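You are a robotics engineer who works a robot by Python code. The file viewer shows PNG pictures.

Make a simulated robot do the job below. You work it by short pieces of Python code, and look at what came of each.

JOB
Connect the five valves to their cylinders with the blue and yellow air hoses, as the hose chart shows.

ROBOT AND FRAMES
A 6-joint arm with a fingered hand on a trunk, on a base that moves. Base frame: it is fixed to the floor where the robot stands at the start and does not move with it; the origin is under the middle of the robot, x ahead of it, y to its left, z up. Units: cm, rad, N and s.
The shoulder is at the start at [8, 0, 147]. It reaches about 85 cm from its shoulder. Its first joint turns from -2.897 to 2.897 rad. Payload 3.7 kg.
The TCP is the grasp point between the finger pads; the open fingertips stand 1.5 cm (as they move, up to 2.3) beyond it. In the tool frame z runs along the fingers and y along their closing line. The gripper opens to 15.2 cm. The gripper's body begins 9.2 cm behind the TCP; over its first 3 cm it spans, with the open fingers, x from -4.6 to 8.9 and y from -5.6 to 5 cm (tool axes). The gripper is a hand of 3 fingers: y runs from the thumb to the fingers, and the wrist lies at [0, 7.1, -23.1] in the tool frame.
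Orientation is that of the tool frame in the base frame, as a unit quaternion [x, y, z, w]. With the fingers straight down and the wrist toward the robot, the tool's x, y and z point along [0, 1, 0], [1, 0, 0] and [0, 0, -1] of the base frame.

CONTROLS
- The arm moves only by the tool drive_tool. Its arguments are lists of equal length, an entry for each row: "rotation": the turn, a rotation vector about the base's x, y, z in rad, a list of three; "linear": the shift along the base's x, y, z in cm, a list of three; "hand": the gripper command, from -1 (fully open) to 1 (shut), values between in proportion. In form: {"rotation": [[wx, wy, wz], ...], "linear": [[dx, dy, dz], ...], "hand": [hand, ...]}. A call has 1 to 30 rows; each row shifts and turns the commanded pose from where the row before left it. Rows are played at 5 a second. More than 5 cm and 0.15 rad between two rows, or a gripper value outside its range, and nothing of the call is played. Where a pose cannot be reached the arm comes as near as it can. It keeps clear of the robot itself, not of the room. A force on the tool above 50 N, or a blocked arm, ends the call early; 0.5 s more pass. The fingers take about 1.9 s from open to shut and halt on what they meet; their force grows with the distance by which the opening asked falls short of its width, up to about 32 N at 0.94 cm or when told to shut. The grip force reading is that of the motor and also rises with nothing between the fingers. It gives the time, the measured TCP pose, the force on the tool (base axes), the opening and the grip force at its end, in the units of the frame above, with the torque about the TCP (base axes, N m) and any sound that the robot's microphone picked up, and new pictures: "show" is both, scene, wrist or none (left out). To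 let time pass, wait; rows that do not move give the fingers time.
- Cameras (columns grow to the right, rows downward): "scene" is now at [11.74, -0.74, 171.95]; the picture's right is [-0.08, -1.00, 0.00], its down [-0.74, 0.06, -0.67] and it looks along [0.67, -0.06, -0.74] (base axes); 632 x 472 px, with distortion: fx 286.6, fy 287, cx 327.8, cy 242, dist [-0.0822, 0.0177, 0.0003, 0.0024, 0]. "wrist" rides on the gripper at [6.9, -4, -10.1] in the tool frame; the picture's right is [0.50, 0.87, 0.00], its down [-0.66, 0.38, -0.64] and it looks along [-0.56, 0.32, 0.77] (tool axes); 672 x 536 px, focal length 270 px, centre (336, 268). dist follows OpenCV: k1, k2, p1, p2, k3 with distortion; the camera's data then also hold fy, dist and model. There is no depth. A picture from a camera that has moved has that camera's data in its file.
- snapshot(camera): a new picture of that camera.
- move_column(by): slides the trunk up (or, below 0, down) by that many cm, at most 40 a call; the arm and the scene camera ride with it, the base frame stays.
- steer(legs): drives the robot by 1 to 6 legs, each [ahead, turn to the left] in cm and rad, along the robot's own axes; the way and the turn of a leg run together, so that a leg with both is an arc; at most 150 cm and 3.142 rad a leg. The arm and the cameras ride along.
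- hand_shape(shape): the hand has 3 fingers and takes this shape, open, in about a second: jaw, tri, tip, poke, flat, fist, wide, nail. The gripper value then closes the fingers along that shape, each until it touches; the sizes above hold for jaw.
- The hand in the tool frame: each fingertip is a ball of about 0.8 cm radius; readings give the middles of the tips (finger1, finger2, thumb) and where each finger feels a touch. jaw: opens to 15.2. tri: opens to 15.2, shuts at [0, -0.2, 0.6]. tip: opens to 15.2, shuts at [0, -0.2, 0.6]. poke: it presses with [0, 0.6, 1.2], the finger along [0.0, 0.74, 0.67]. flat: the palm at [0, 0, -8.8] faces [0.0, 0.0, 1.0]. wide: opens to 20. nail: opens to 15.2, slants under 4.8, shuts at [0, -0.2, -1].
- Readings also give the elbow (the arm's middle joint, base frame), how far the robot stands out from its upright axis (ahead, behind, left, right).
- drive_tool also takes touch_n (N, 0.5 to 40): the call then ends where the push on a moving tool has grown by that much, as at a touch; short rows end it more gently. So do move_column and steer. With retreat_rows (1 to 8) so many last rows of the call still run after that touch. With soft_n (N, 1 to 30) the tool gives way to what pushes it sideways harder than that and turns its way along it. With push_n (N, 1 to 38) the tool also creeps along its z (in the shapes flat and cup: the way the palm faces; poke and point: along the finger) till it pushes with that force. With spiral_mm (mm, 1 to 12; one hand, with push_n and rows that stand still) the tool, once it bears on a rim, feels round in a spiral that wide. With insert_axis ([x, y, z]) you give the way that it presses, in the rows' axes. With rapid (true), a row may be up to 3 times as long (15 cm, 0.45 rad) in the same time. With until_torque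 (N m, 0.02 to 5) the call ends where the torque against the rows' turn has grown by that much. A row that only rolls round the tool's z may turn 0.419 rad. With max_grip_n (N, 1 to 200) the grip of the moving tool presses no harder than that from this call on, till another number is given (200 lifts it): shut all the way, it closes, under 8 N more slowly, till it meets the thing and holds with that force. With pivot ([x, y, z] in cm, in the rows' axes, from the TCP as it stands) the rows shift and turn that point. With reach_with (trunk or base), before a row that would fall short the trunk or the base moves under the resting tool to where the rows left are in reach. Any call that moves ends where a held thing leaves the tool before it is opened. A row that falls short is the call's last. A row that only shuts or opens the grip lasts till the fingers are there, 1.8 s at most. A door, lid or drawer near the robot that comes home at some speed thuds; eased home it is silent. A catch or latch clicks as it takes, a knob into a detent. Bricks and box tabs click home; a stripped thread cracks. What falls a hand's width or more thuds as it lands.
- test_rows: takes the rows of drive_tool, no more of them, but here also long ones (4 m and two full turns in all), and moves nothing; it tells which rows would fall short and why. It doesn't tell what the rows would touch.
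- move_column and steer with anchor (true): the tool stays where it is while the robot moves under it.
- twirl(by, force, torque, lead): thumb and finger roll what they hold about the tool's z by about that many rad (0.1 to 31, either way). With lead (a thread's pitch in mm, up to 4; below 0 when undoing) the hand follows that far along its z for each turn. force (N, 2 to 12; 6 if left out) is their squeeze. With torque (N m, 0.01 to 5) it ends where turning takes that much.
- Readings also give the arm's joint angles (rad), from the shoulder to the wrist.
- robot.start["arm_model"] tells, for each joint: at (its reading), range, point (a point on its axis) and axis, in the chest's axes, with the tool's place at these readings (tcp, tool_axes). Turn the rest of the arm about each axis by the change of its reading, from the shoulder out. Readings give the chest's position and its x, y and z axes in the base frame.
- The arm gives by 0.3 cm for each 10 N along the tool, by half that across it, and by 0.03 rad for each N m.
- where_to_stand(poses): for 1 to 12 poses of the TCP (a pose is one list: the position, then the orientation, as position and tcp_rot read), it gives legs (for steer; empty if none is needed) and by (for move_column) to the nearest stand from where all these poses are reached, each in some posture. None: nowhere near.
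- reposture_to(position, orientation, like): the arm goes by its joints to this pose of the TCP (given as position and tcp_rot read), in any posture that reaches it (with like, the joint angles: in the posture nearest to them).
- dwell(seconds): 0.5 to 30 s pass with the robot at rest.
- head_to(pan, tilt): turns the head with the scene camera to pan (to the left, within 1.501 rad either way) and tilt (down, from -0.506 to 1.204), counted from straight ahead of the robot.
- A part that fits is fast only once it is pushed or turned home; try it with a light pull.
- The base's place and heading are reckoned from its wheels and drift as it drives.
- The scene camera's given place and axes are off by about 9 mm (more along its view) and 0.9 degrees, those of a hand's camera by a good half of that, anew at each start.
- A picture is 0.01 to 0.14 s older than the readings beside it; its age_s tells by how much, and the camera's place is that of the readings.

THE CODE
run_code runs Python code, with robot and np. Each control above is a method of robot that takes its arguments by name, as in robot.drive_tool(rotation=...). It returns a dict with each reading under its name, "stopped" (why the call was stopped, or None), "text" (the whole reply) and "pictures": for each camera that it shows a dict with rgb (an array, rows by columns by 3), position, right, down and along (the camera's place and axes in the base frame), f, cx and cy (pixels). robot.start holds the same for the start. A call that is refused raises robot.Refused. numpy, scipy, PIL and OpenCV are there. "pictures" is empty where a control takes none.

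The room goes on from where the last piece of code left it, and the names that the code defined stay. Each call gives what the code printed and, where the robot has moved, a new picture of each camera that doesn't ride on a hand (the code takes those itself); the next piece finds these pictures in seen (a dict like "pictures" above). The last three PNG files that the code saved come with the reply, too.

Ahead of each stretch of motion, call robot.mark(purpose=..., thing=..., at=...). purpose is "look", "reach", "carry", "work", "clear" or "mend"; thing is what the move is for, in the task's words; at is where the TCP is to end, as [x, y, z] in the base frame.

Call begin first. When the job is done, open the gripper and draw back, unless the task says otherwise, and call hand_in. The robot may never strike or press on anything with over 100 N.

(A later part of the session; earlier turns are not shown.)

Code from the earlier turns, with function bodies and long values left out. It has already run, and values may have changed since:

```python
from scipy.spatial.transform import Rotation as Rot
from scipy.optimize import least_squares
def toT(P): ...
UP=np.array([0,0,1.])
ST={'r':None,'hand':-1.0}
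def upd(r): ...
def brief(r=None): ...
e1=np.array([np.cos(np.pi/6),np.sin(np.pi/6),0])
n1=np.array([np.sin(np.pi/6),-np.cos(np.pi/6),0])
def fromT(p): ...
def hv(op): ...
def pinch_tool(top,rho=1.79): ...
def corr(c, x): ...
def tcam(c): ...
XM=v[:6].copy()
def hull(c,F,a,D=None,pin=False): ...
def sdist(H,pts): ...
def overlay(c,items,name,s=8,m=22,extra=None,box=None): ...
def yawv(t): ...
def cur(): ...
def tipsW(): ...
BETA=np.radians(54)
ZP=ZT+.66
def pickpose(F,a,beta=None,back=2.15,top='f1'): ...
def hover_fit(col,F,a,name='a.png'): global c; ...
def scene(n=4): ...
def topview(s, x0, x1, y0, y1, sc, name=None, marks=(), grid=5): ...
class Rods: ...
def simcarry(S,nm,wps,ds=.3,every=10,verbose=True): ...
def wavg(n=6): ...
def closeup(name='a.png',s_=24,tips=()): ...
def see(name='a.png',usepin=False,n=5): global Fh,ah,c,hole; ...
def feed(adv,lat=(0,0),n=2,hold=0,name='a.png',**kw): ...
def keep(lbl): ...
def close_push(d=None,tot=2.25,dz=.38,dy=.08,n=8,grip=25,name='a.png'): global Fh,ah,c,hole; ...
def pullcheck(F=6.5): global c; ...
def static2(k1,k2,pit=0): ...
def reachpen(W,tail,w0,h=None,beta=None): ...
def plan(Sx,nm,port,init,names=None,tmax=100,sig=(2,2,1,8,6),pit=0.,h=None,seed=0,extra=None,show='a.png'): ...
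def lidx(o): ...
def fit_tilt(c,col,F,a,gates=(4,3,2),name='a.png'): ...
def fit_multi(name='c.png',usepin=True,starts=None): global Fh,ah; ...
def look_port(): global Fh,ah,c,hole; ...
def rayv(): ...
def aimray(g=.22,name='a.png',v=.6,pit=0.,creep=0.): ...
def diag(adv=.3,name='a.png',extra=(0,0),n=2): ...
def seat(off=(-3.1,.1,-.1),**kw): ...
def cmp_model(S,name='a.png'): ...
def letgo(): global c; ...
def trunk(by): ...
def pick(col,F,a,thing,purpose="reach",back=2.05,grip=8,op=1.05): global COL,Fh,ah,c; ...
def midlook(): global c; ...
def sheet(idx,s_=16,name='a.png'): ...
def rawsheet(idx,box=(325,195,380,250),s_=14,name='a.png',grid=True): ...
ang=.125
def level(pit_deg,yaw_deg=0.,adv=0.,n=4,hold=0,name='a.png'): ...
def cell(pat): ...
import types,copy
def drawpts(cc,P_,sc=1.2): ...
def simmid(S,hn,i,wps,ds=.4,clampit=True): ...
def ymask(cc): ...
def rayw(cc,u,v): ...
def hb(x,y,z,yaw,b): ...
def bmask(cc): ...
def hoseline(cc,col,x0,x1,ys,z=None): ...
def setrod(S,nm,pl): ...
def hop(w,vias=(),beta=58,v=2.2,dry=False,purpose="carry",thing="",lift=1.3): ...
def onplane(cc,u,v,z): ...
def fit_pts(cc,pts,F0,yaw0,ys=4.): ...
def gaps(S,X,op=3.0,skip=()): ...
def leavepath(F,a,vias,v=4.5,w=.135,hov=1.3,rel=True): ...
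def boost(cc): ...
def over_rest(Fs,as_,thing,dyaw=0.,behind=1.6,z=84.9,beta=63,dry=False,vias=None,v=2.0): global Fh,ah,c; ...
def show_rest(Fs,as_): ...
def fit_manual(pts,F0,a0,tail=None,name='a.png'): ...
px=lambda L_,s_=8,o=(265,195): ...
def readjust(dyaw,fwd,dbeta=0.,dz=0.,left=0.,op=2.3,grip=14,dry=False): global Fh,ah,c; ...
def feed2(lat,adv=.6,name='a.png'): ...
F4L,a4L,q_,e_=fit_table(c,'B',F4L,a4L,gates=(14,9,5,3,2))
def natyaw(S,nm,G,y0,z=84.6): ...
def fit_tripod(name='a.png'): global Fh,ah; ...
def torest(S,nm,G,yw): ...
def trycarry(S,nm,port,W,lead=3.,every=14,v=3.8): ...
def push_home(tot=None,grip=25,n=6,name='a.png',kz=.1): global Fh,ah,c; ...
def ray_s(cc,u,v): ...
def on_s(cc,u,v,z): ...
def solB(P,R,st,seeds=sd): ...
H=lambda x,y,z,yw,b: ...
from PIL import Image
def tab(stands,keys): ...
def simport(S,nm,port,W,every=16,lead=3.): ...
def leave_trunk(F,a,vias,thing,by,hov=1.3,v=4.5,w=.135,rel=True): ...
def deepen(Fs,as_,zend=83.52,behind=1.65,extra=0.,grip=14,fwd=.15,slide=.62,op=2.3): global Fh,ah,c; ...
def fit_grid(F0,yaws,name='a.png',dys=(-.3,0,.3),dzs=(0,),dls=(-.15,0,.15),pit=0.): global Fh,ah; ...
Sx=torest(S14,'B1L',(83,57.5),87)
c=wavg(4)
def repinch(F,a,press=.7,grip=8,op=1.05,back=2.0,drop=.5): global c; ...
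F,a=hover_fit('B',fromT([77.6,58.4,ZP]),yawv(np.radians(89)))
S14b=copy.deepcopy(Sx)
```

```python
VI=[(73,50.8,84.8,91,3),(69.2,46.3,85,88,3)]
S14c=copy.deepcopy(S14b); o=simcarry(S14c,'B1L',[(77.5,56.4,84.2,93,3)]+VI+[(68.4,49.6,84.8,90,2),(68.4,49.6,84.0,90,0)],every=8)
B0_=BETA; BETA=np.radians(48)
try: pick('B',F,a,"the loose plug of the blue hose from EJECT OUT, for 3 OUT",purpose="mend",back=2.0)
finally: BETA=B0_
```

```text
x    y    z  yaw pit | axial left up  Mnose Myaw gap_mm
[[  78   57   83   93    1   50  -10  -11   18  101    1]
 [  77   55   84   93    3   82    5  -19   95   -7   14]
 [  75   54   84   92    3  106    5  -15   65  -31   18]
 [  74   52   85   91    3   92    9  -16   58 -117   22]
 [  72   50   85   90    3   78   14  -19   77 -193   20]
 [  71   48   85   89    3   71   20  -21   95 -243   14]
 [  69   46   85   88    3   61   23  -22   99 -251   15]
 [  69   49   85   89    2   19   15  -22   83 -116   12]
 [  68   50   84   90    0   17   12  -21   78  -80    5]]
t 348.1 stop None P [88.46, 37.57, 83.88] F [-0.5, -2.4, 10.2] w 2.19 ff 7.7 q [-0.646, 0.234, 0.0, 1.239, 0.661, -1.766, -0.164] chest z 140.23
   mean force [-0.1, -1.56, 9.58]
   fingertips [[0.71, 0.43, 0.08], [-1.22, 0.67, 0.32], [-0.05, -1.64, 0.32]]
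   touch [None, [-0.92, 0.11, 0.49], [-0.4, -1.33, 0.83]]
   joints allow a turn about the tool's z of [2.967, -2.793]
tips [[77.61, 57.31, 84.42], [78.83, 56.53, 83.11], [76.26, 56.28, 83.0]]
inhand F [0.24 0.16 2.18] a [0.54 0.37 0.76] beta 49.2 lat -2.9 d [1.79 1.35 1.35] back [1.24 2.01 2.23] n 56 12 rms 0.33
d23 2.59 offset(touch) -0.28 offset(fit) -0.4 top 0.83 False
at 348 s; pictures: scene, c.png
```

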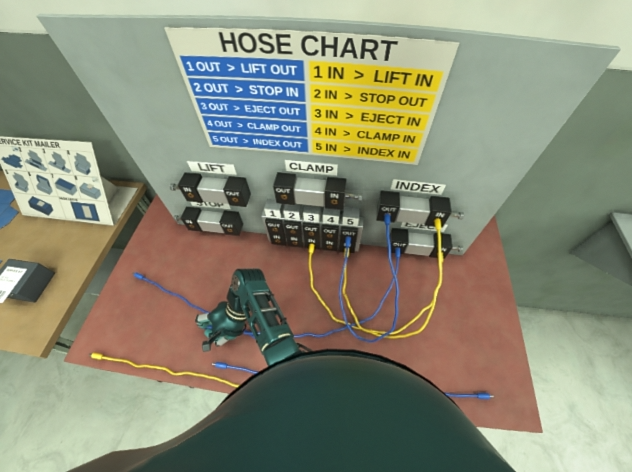

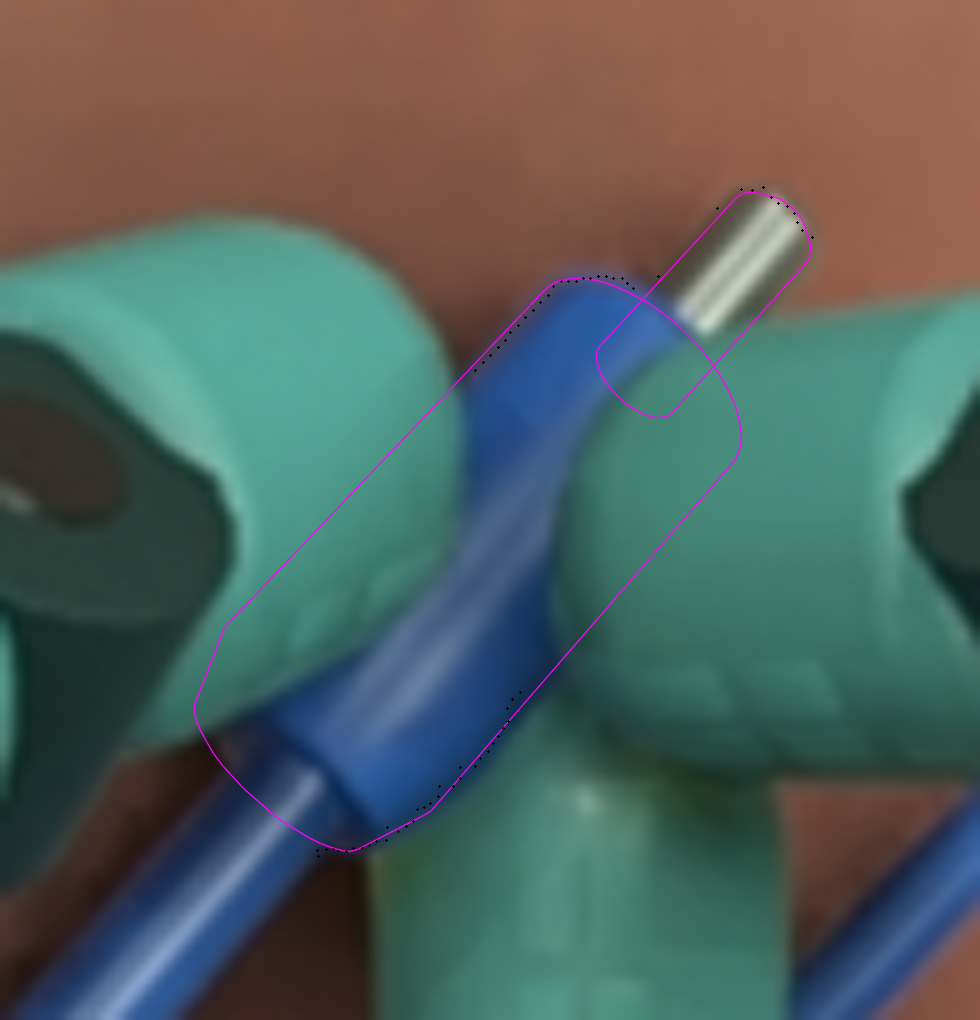

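```python
vs=[((73,50.6,84.8),.5),((69.0,45.7,85),.9)]
over_rest(F4L,a4L,'x',dyaw=0,beta=61,z=84.9,vias=vs,dry=True)
over_rest(F4L,a4L,"the blue plug for 3 OUT, onto a loose sleeve as a rest for a deeper grip",dyaw=0,beta=61,z=84.9,vias=vs,v=2.2)
Image.fromarray(boost(c)['rgb']).save('b.png')
```

```text
[[-0.64  0.23  1.23  0.66 -1.76 -0.17  0.   77.63 56.7  83.56 16.13 -0.14]
 [-0.64  0.23  1.26  0.66 -1.78 -0.16  0.   77.63 56.7  84.22 16.13  0.52]
 [-0.62  0.17  1.37  0.68 -1.82 -0.14  0.   76.81 55.62 85.18 17.04  1.48]
 [-0.57  0.05  1.51  0.72 -1.84 -0.18  0.   74.7  52.82 85.56 19.4   1.87]
 [-0.5  -0.08  1.62  0.74 -1.85 -0.25  0.   72.39 49.84 85.81 21.99  2.12]
 [-0.41 -0.19  1.7   0.76 -1.85 -0.34  0.   70.07 47.02 85.94 24.6   2.26]
 [-0.44 -0.23  1.71  0.8  -1.79 -0.34  0.   68.65 47.67 85.94 26.24  2.27]
 [-0.52 -0.21  1.69  0.82 -1.73 -0.3   0.   68.34 49.54 85.89 26.61  2.22]
 [-0.52 -0.21  1.69  0.82 -1.73 -0.3   0.   68.34 49.54 85.89 26.61  2.22]]
t 351.1 stop None P [77.82, 32.56, 85.73] F [0.2, -0.5, -0.7] w 2.15 ff 7.9 q [-0.517, -0.208, 0.0, 1.681, 0.824, -1.735, -0.295] chest z 140.3
   fingertips [[0.71, 0.43, 0.08], [-1.22, 0.67, 0.32], [-0.05, -1.64, 0.32]]
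   touch [None, [-0.95, 0.09, 0.54], [-0.43, -1.23, 0.52]]
   joints allow a turn about the tool's z of [2.618, -2.443]
inhand F [0.15 0.17 2.28] a [0.51 0.38 0.77] beta 50.6 lat -4.4 d [1.87 1.38 1.36] back [1.31 2.02 2.3 ] n 56 27 rms 0.46
d23 2.59 offset(touch) -0.2 offset(fit) -0.46 top 0.83 False
pinch [68.19 49.46 84.47] [84.8  10.07] rest is left by -0.14 behind its front 1.82 tips z [84.96 84.86]
at 351 s; pictures: scene, a.png, b.png
```

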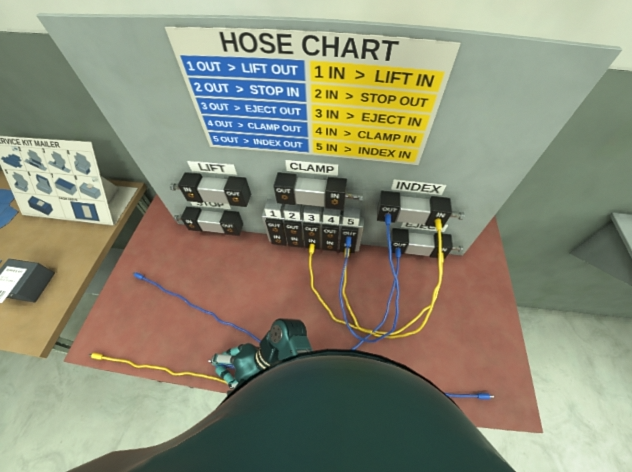

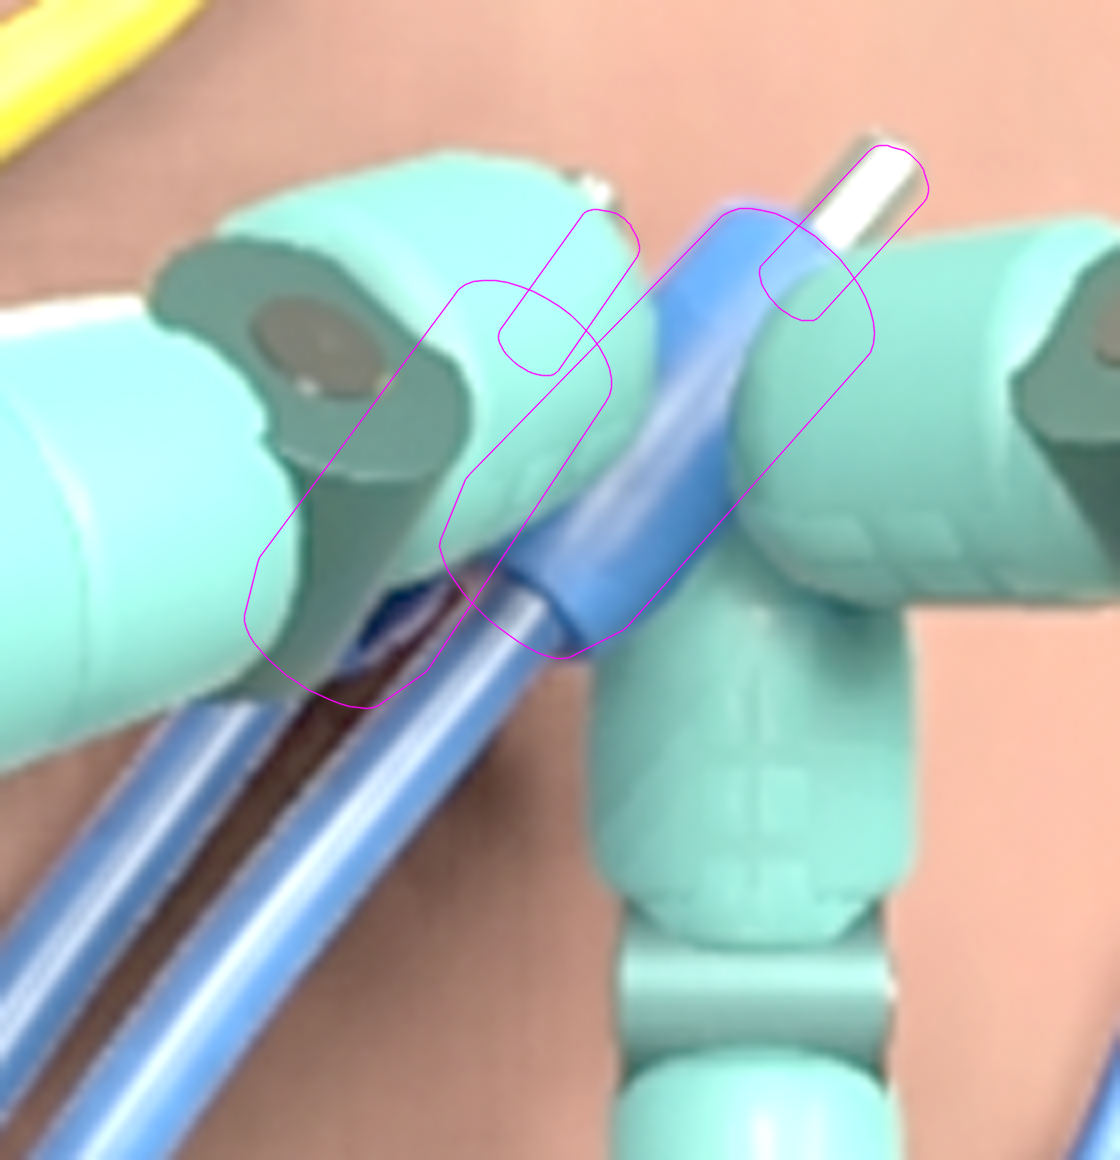

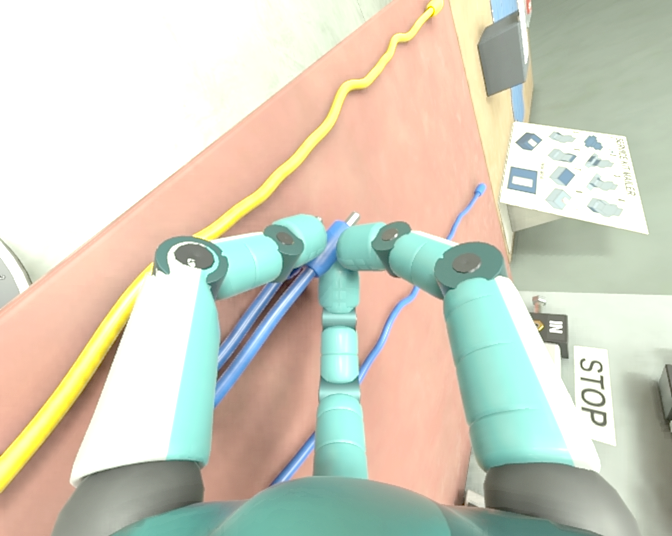

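```python
print(hoseline(c,'B',66,71,[44,45,46,47,47.5,48]))
p_pin=px([(572,175),(590,175),(608,188),(615,203)],8,(245,195)); p_sl=px([(345,676),(375,672),(400,648),(430,610)],8,(245,195))
def res(v):
    F_=fromT([v[0],v[1],ZP]); a_=yawv(v[2]); return np.r_[sdist(hull(c,F_,a_,pin=True)[1],p_pin),sdist(hull(c,F_,a_)[1],p_sl),(v[2]-np.radians(89))*10]
o_=least_squares(res,[68.1,51.4,np.radians(89)]); print(o_.x[:2],np.degrees(o_.x[2]),o_.fun.round(1))
F4L=fromT([o_.x[0],o_.x[1],ZP]); a4L=yawv(o_.x[2]); show_rest(F4L,a4L)
```

```text
[(44, [68.18, 69.18], [np.float64(0.62), np.float64(0.74)]), (45, [68.22, 69.23], [np.float64(0.62), np.float64(0.8)]), (46, [68.21, 69.29], [np.float64(0.64), np.float64(0.8)]), (47, [68.26, 69.39], [np.float64(0.62), np.float64(0.8)]), (47.5, [68.25, 69.43], [np.float64(0.64), np.float64(0.8)]), (48, [68.44, 69.52], [np.float64(0.26), np.float64(0.78)])]
[68.09 51.32] 90.23733109077172 [-0.1  0.1 -0.1 -0.3 -0.5  0.5 -0.1 -0.1  0.2]
pinch [68.19 49.46 84.47] [84.8  10.07] rest is left by 0.1 behind its front 1.86 tips z [84.96 84.86]
at 351 s; pictures: a.png
```

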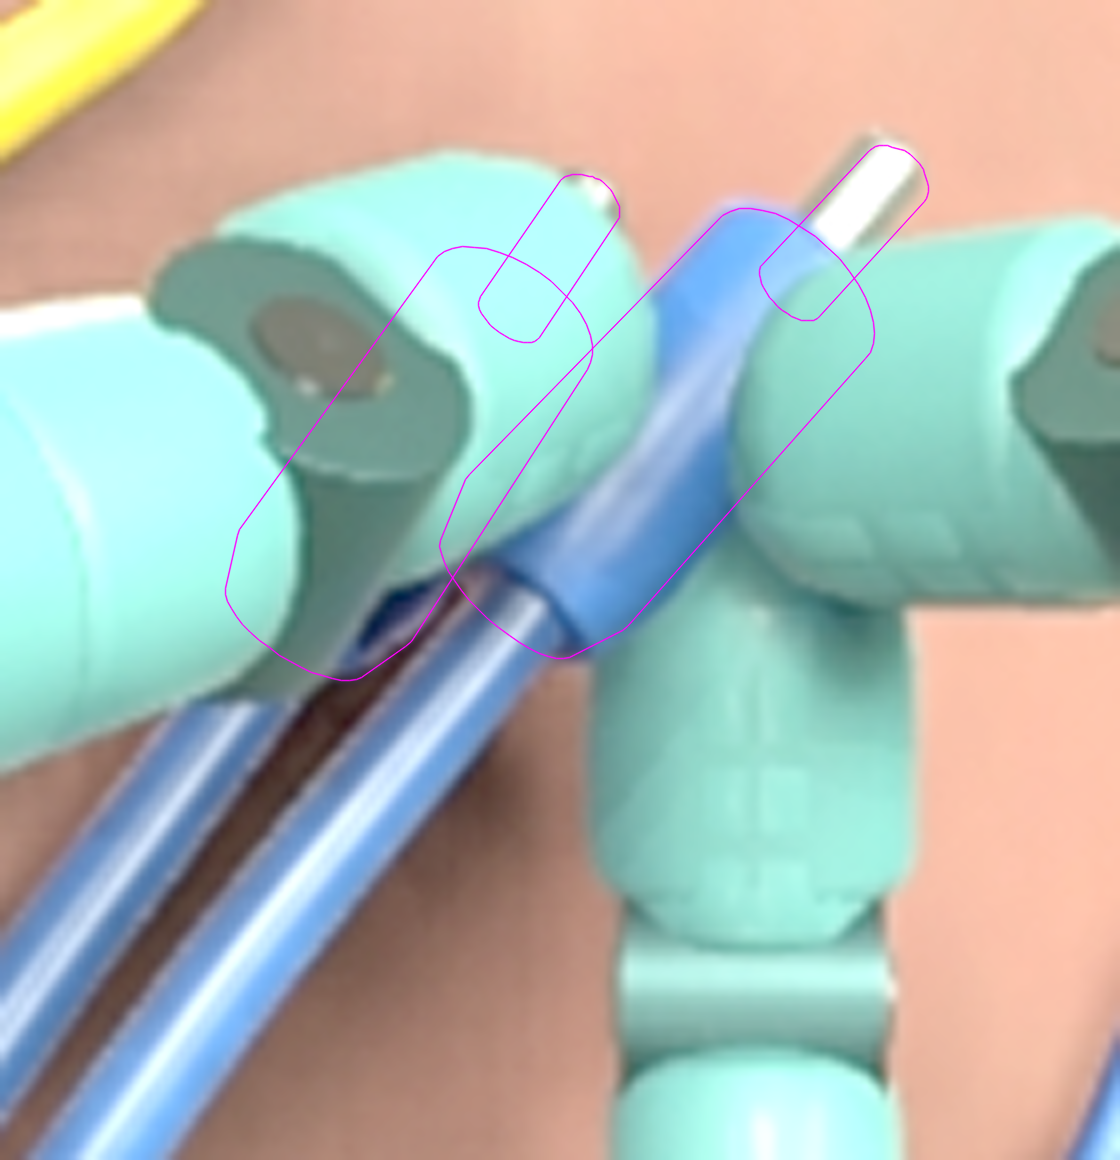

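```python
deepen(F4L,a4L,zend=83.52,behind=1.7,extra=0.,slide=.86,op=2.25,fwd=.2)
```

```text
t 353.0 stop None P [77.84, 33.04, 84.62] F [-0.7, -1.8, 6.8] w 2.15 ff 13.9 q [-0.531, -0.195, 0.0, 1.618, 0.827, -1.688, -0.326] chest z 140.22
   mean force [-0.23, -1.39, 6.84]
   fingertips [[0.73, 0.38, 0.24], [-1.26, 0.66, 0.37], [-0.05, -1.64, 0.32]]
   touch [[0.52, 0.26, 1.02], [-0.84, 0.15, 0.42], [-0.31, -1.14, 0.55]]
   joints allow a turn about the tool's z of [3.142, -2.443]
inhand F [0.23 0.2  2.18] a [0.35 0.29 0.89] beta 63.2 lat -4.2 d [1.34 1.3  1.3 ] back [1.49 2.   2.28] n 47 22 rms 0.34
d23 2.6 offset(touch) -0.0 offset(fit) 0.16 top 0.82 True
world [68.3  51.89 83.86] [85.2  -2.03]
tips [[68.2, 50.45, 85.25], [69.42, 49.79, 83.8], [66.83, 49.72, 83.74]]
at 353 s; pictures: scene, a.png
```

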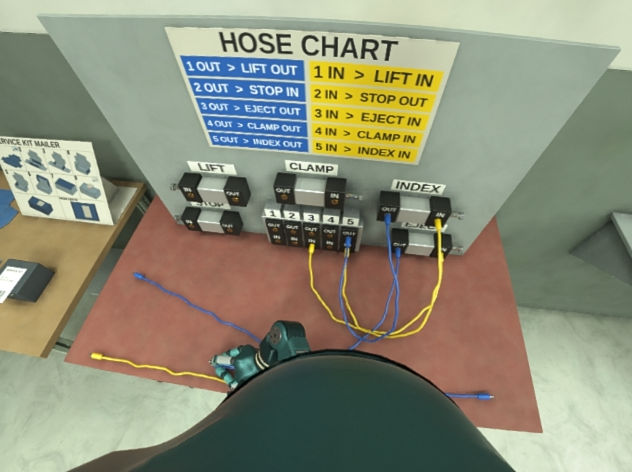

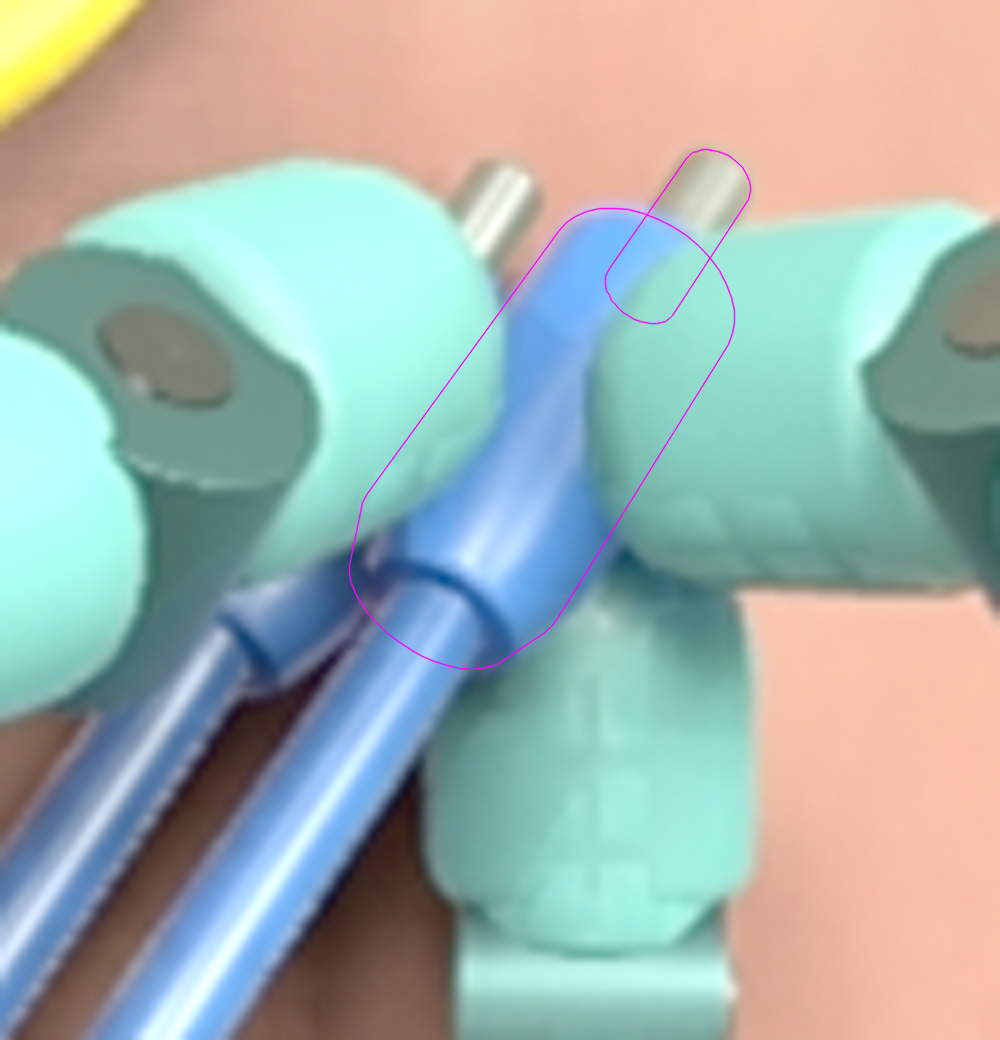

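```python
readjust(-4,.1,dz=-.1,left=.05,op=2.55); fit_tripod(); print('tips',toT(tipsW()).round(2).tolist())
```

```text
[-0.54 -0.24  1.65  0.84 -1.62 -0.28]
t 356.4 stop None P [77.8, 33.11, 84.28] F [-0.6, 0.5, 0.9] w 2.0 ff 14.0 q [-0.555, -0.234, 0.0, 1.641, 0.843, -1.602, -0.272] chest z 140.28
   mean force [0.2, -0.35, 2.24]
   fingertips [[1.21, 0.74, 0.51], [-1.32, 0.7, 0.45], [0.0, -1.05, 0.18]]
   touch [[0.53, 0.55, 0.68], [-0.83, 0.51, 0.32], [-0.2, -0.67, 0.48]]
   joints allow a turn about the tool's z of [2.793, -2.618]
inhand F [0.29 0.81 2.51] a [0.22 0.26 0.94] beta 71.4 lat -6.7 d [1.4  1.22 1.21] back [1.7  2.31 2.74] n 49 0 rms 0.26
d23 2.21 offset(touch) 0.14 offset(fit) 0.54 top 1.42 True
world [68.95 52.36 83.65] [ 78.3  -10.43]
tips [[68.32, 51.03, 85.29], [69.44, 49.81, 83.38], [67.27, 49.89, 83.75]]
at 356 s; pictures: scene, a.png
```

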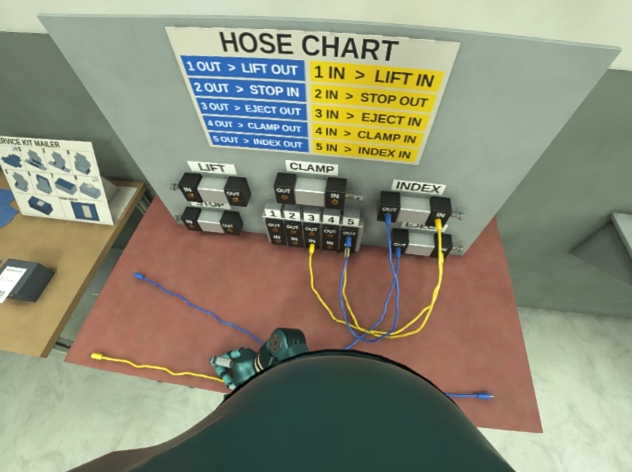

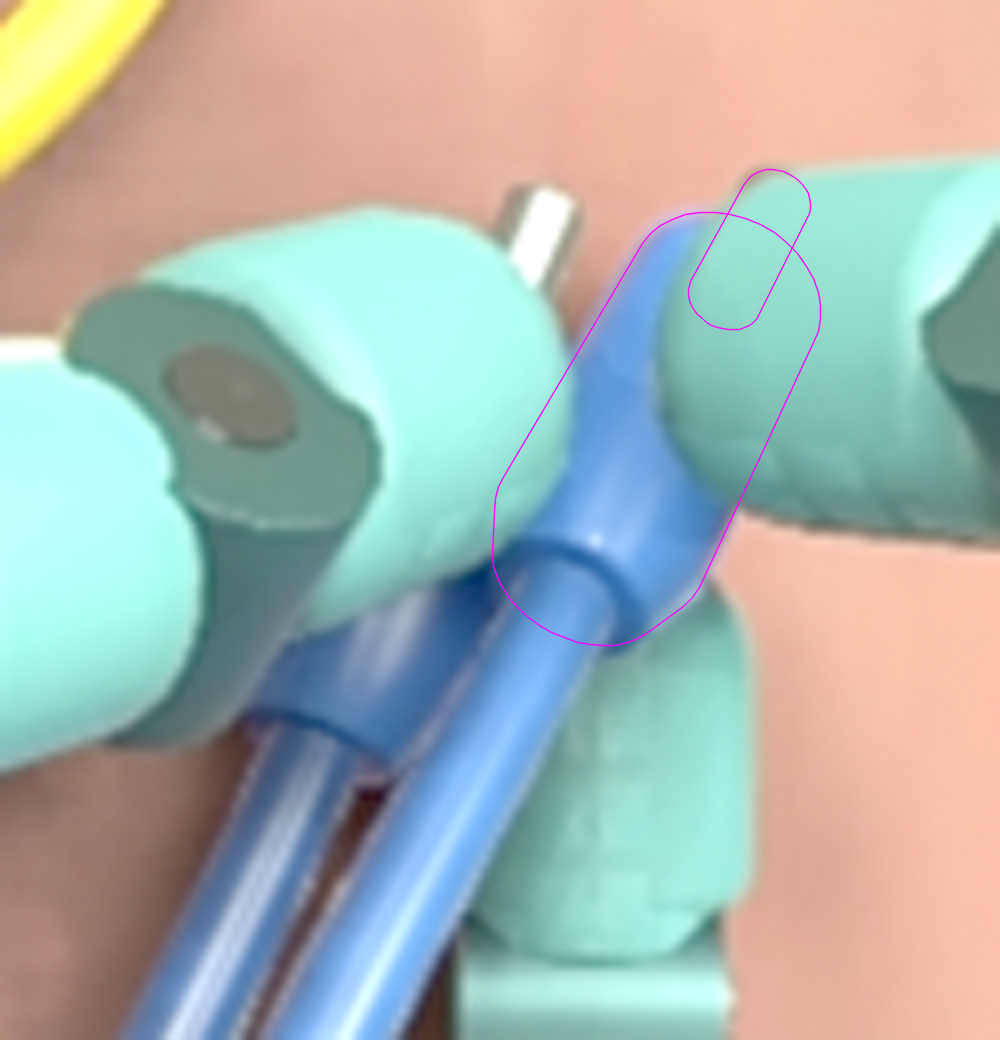

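```python
p_pin=px([(508,200),(535,184),(560,190),(576,212),(566,255),(498,238)]); p_sl=px([(245,712),(290,762),(350,788),(400,762),(445,705)])
o_=least_squares(res,[68.1,51.4,np.radians(89)]); print(o_.x[:2],np.degrees(o_.x[2]),o_.fun.round(1))
F4L=fromT([o_.x[0],o_.x[1],ZP]); a4L=yawv(o_.x[2]); show_rest(F4L,a4L)
P,R=cur(); print('centre',toT(P+R@pinch_tool('f1',1.5)), 'hand yaw',ang(toT(R@(np.cos(np.radians(61))*e1+np.sin(np.radians(61))*np.array([0,0,1.])))))
```

```text
[68.25 51.37] 94.75103069775516 [ 0.3  0.2 -0.  -0.4 -0.3 -0.5 -1.4  0.3  1.  -0.6 -0.2  1. ]
pinch [68.53 50.34 84.03] [ 78.3  -10.43] rest is left by 0.2 behind its front 1.05 tips z [83.38 83.75]
centre [68.19 50.07 83.35] hand yaw [85.12 -0.04]
at 356 s; pictures: a.png
```

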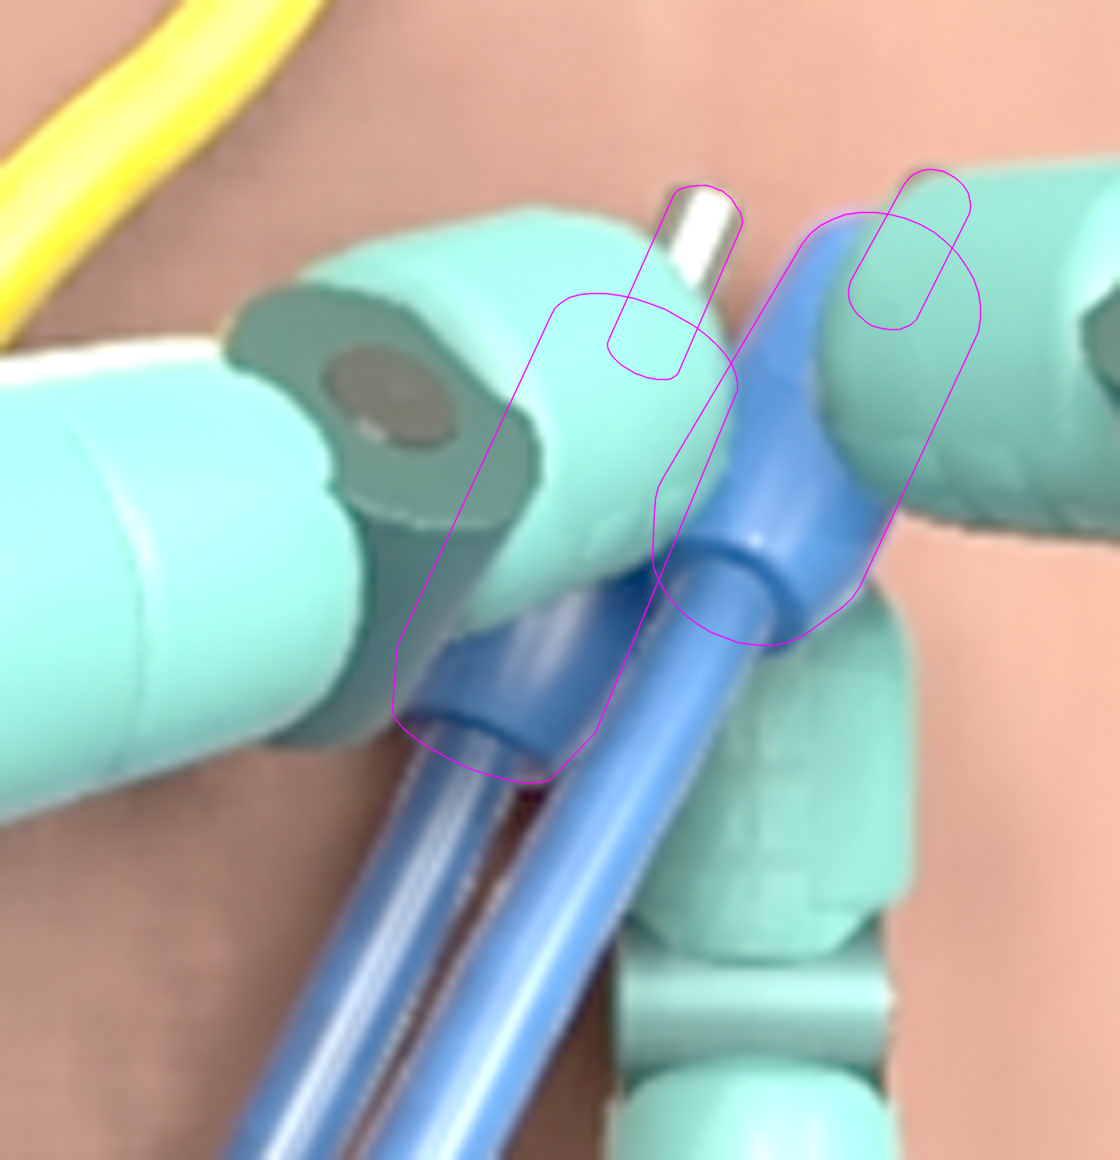

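```python
readjust(-5,.8,dz=.08,left=.08,op=2.45); fit_tripod(); print('tips',toT(tipsW()).round(2).tolist())
```

```text
[-0.61 -0.27  1.67  0.86 -1.49 -0.18]
t 358.6 stop None P [78.17, 34.06, 84.42] F [-0.3, 0.7, -1.3] w 1.02 ff 3.3 q [-0.623, -0.262, 0.0, 1.669, 0.864, -1.489, -0.173] chest z 140.28
   mean force [-0.19, -0.08, -0.16]
   fingertips [[1.42, 0.89, 0.6], [-1.94, 1.09, 0.64], [0.02, -0.81, 0.69]]
   touch [None, None, [-0.63, -0.56, 0.93]]
   joints allow a turn about the tool's z of [2.443, -3.316]
inhand F [0.35 0.69 2.7 ] a [0.65 0.34 0.68] beta 42.9 lat 2.0 d [2.27 1.43 1.43] back [0.67 2.76 2.09] n 10 12 rms 0.48
d23 2.73 offset(touch) None offset(fit) -0.53 top 1.68 False
world [69.11 53.42 83.65] [82.19 17.95]
tips [[68.53, 52.16, 85.57], [70.12, 50.53, 83.09], [67.61, 51.38, 83.73]]
at 359 s; pictures: scene, a.png
```

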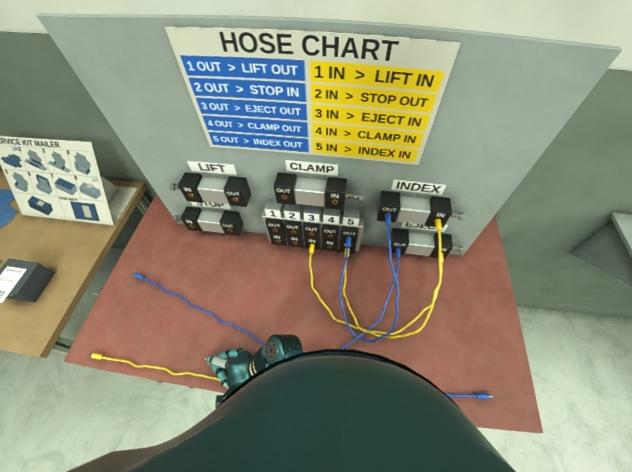

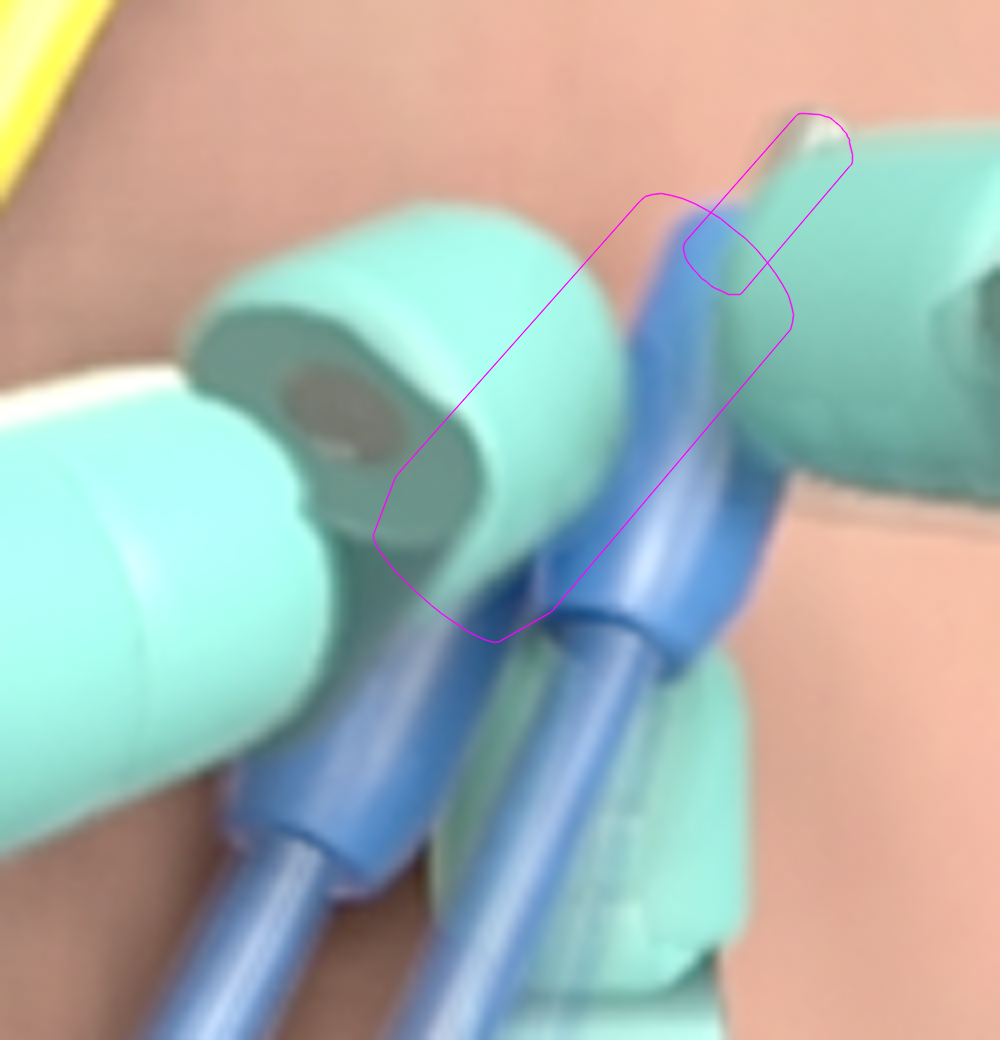

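```python
r=upd(robot.dwell(seconds=.5)); brief(); c=wavg(4); print('tips',toT(tipsW()).round(2).tolist())
overlay(boost(c),[],'a.png',8,box=(265,195,390,325))
```

```text
t 359.6 stop None P [78.18, 34.07, 84.43] F [0.3, 0.5, 0.5] w 0.98 ff 14.4 q [-0.623, -0.262, 0.0, 1.669, 0.864, -1.489, -0.173] chest z 140.28
   mean force [0.39, 0.29, 0.5]
   fingertips [[0.99, 0.58, 0.39], [-1.64, 0.85, 0.44], [0.0, -0.39, 0.45]]
   touch [[0.43, 0.91, 1.16], [-1.15, 0.84, 0.42], [-0.25, 0.05, 0.6]]
tips [[68.41, 51.75, 85.22], [69.76, 50.5, 83.32], [67.96, 51.21, 84.02]]
at 360 s; pictures: scene, a.png
```

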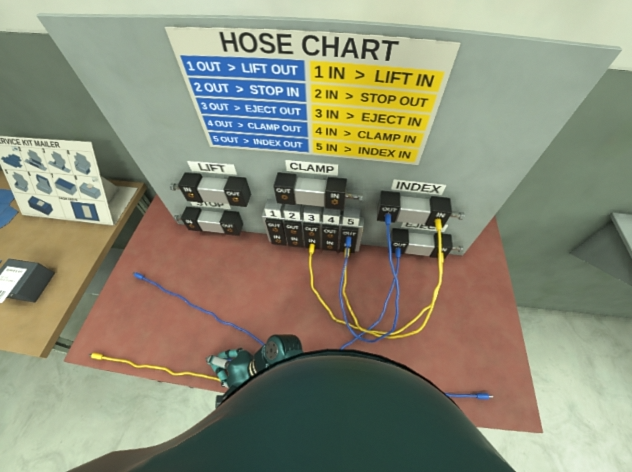

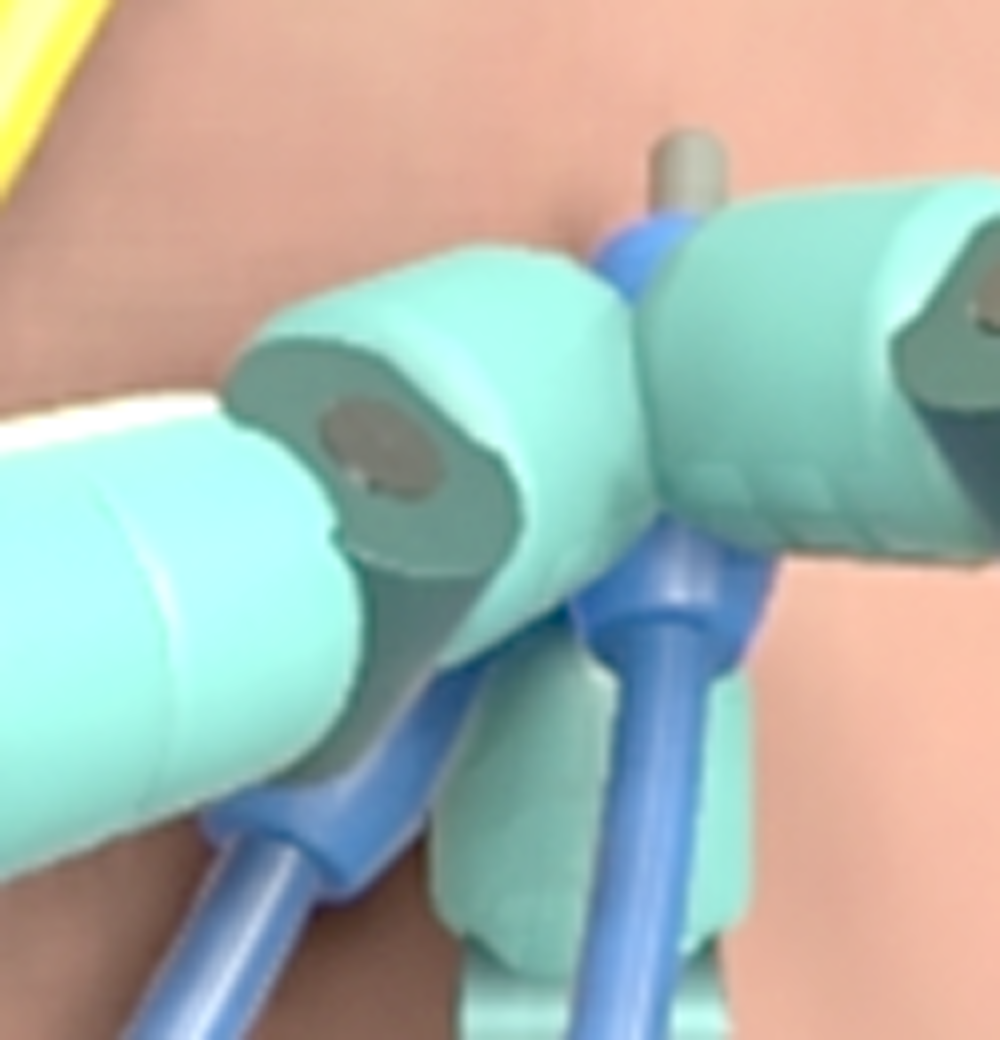

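```python
s=scene(); topview(s,58,112,-10,70,16,'a.png')
Image.fromarray(boost(c)['rgb']).resize((1344,1072),Image.LANCZOS).save('b.png')
P,R=cur()
fit_grid(P+R@np.array([-.3,.9,2.5]),(72,80,88),dys=(-.3,.1),dls=(-.2,.2),pit=-22,name='c.png')
```

```text
inhand F [-0.35  0.7   2.71] a [ 0.04 -0.01  1.  ] beta 88.1 lat 1.6 d [1.44 1.2  1.2 ] back [2.26 2.33 2.24] n 18 9 rms 0.32
d23 2.06 offset(touch) 0.21 offset(fit) 0.57 top 1.15 True
world [69.42 53.09 83.13] [ 82.08 -27.2 ]
at 360 s; pictures: a.png, b.png, c.png
```

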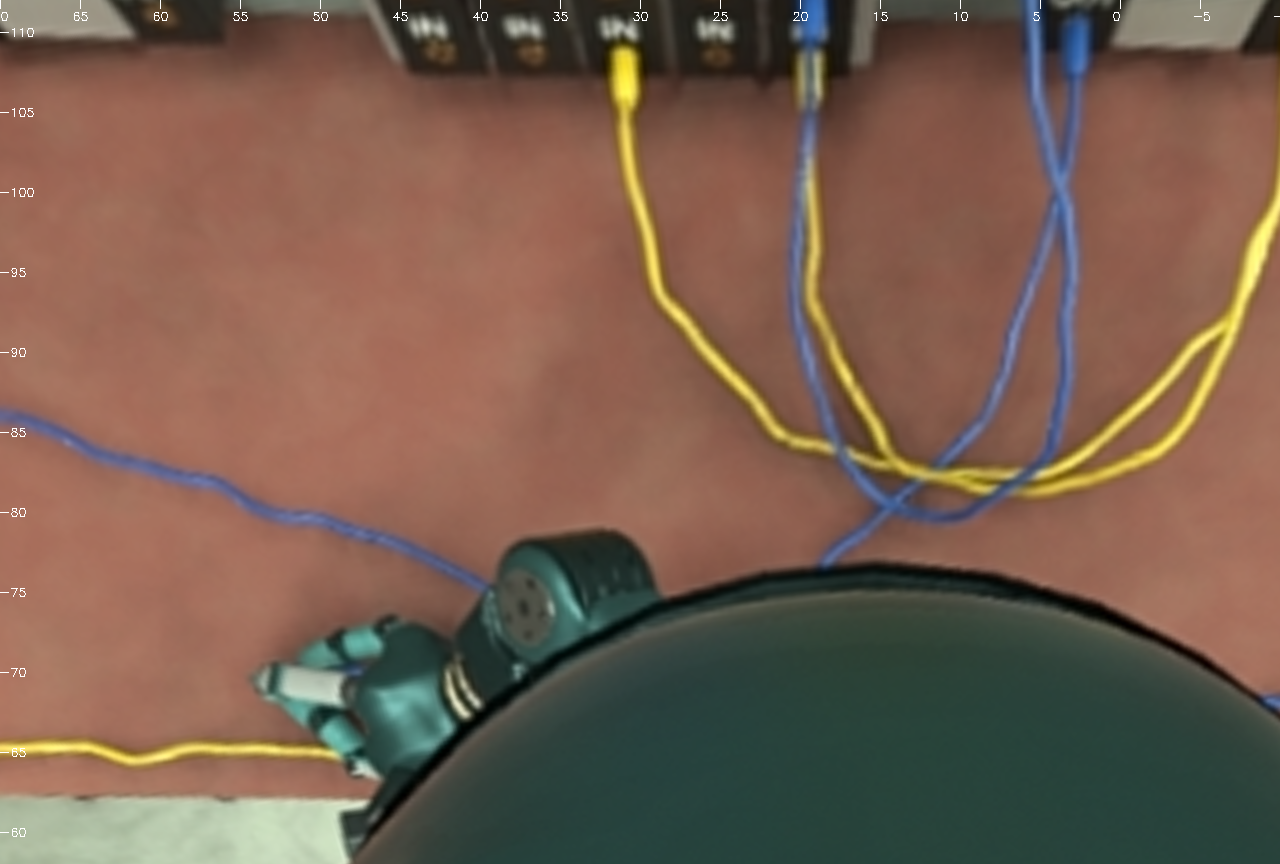

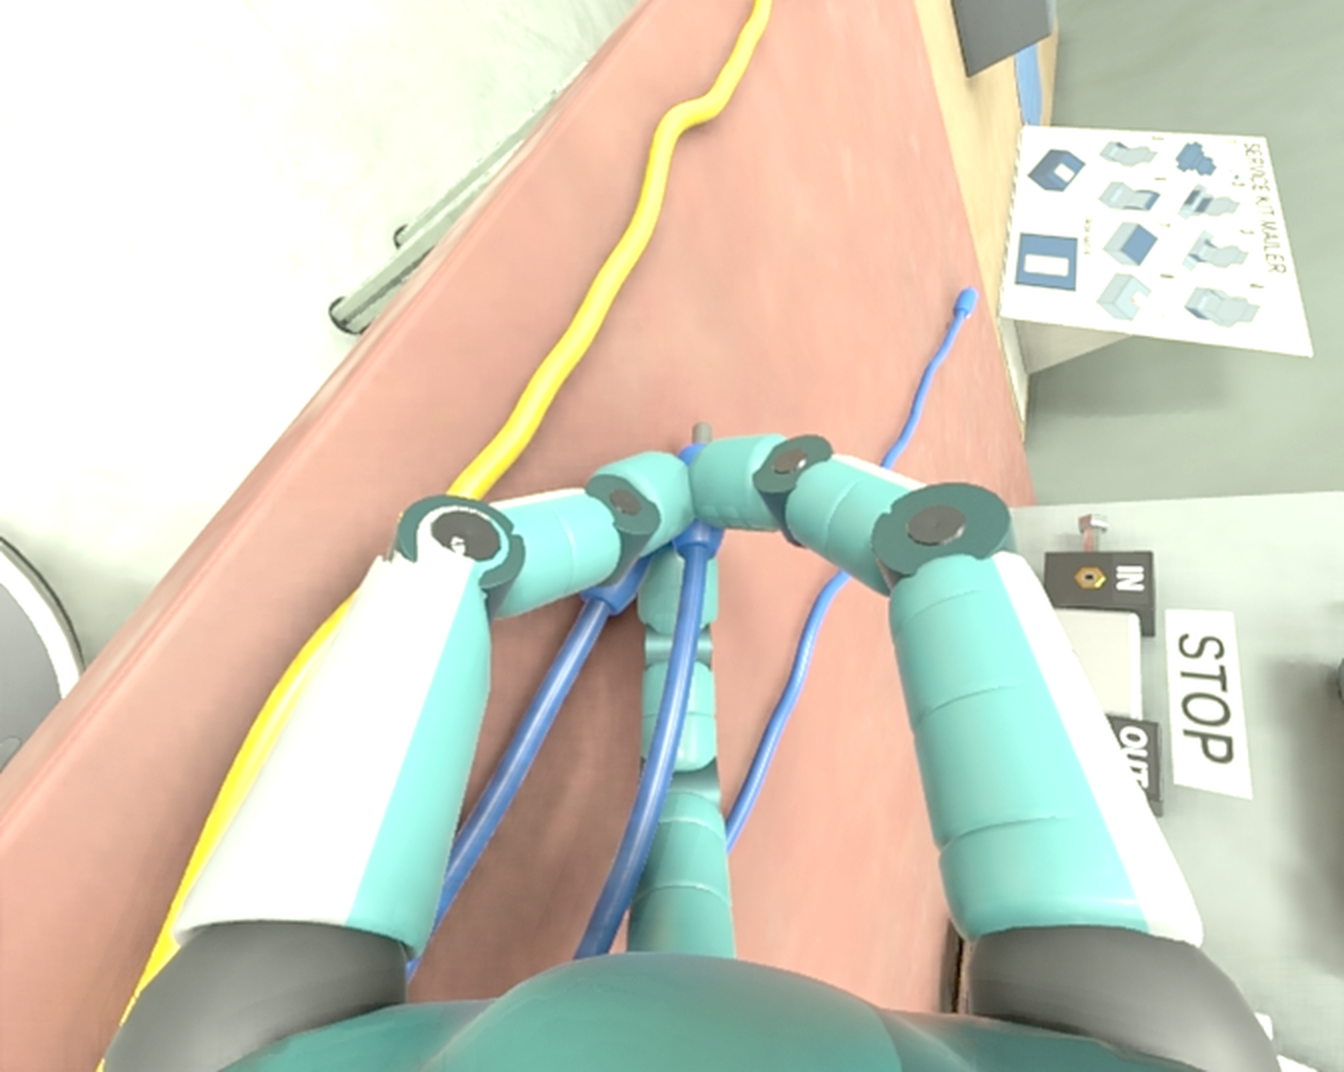

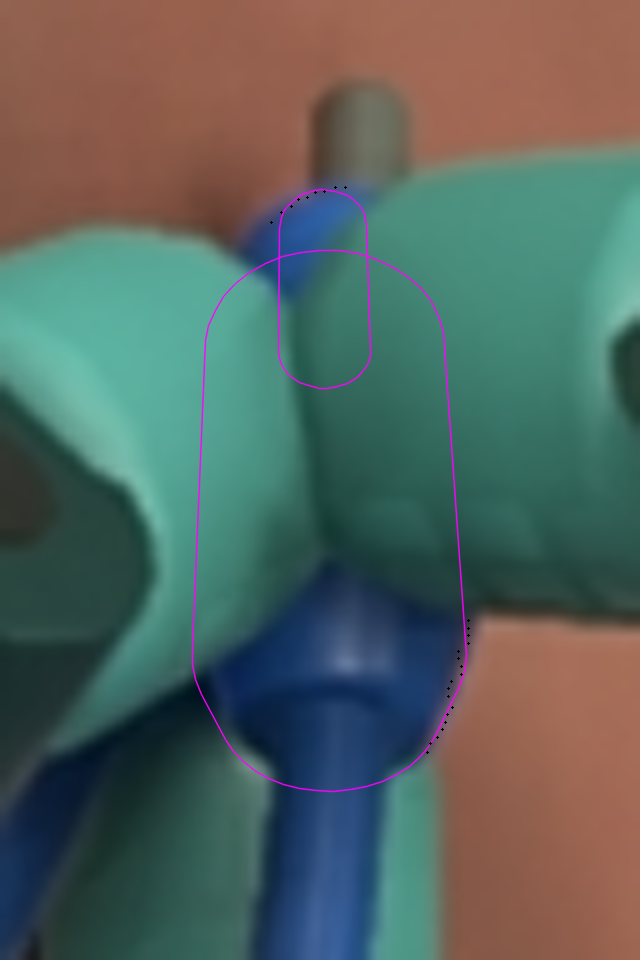

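```python
cam=corr(tcam(ST['w']),XM); tips=np.array(ST['r']['fingertips'])
p_pin=px([(651,195),(652,155),(668,133),(692,127),(716,137),(727,162),(728,190)]); p_sl=px([(594,262),(615,234),(645,216),(572,600),(585,645),(608,675),(748,655),(765,615),(776,565)])
def mfit(p_pin,p_sl,F0,a0,name='a.png',touch=(1,1,1)):
    cam=corr(tcam(ST['w']),XM); tips=np.array(ST['r']['fingertips']); a0=np.array(a0,float); a0/=np.linalg.norm(a0); u=np.cross(a0,[1.,0,0]);u/=np.linalg.norm(u);w_=np.cross(a0,u)
    un=lambda v:(v[:3],(a0+v[3]*u+v[4]*w_)/np.linalg.norm(a0+v[3]*u+v[4]*w_))
    def rs(v):
        F_,a_=un(v); d=np.linalg.norm(np.cross(tips-F_,a_),axis=1)
        return np.r_[sdist(hull(cam,F_,a_,pin=True)[1],p_pin) if len(p_pin) else [],sdist(hull(cam,F_,a_)[1],p_sl),np.array(touch)*(d-1.28)/.12]
    o=least_squares(rs,np.r_[F0,0,0]); F_,a_=un(o.x); P,R=cur()
    print('F',F_,'a',a_,'beta',(90-np.degrees(np.arctan2(a_@e1,a_[2]))).round(1),'lat',np.degrees(a_@n1).round(1),'d',np.linalg.norm(np.cross(tips-F_,a_),axis=1),'back',(F_-tips)@a_,o.fun.round(1))
    print('world',toT(P+R@F_),ang(toT(R@a_)),'pinch',toT(P+R@(F_-2*a_)))
    overlay(boost(c),[(P+R@F_,R@a_)],name,8,box=(265,195,390,325)); return F_,a_
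Fh,ah=mfit(p_pin,p_sl,np.array([0,1.2,2.5]),[.15,.2,.97])
```

```text
F [0.17 0.58 2.68] a [ 0.24 -0.07  0.97] beta 79.9 lat 10.2 d [1.35 1.23 1.18] back [2.02 2.62 2.13] [ 0.2  0.4  0.2  0.2 -0.1  0.   0.3 -0.5 -0.4 -0.  -0.7 -0.2  0.7 -0.2 -0.6 -0.5  0.6 -0.4 -0.8]
world [69.09 53.31 83.49] [ 91.13 -18.72] pinch [69.13 51.41 84.13]
at 360 s; pictures: a.png
```

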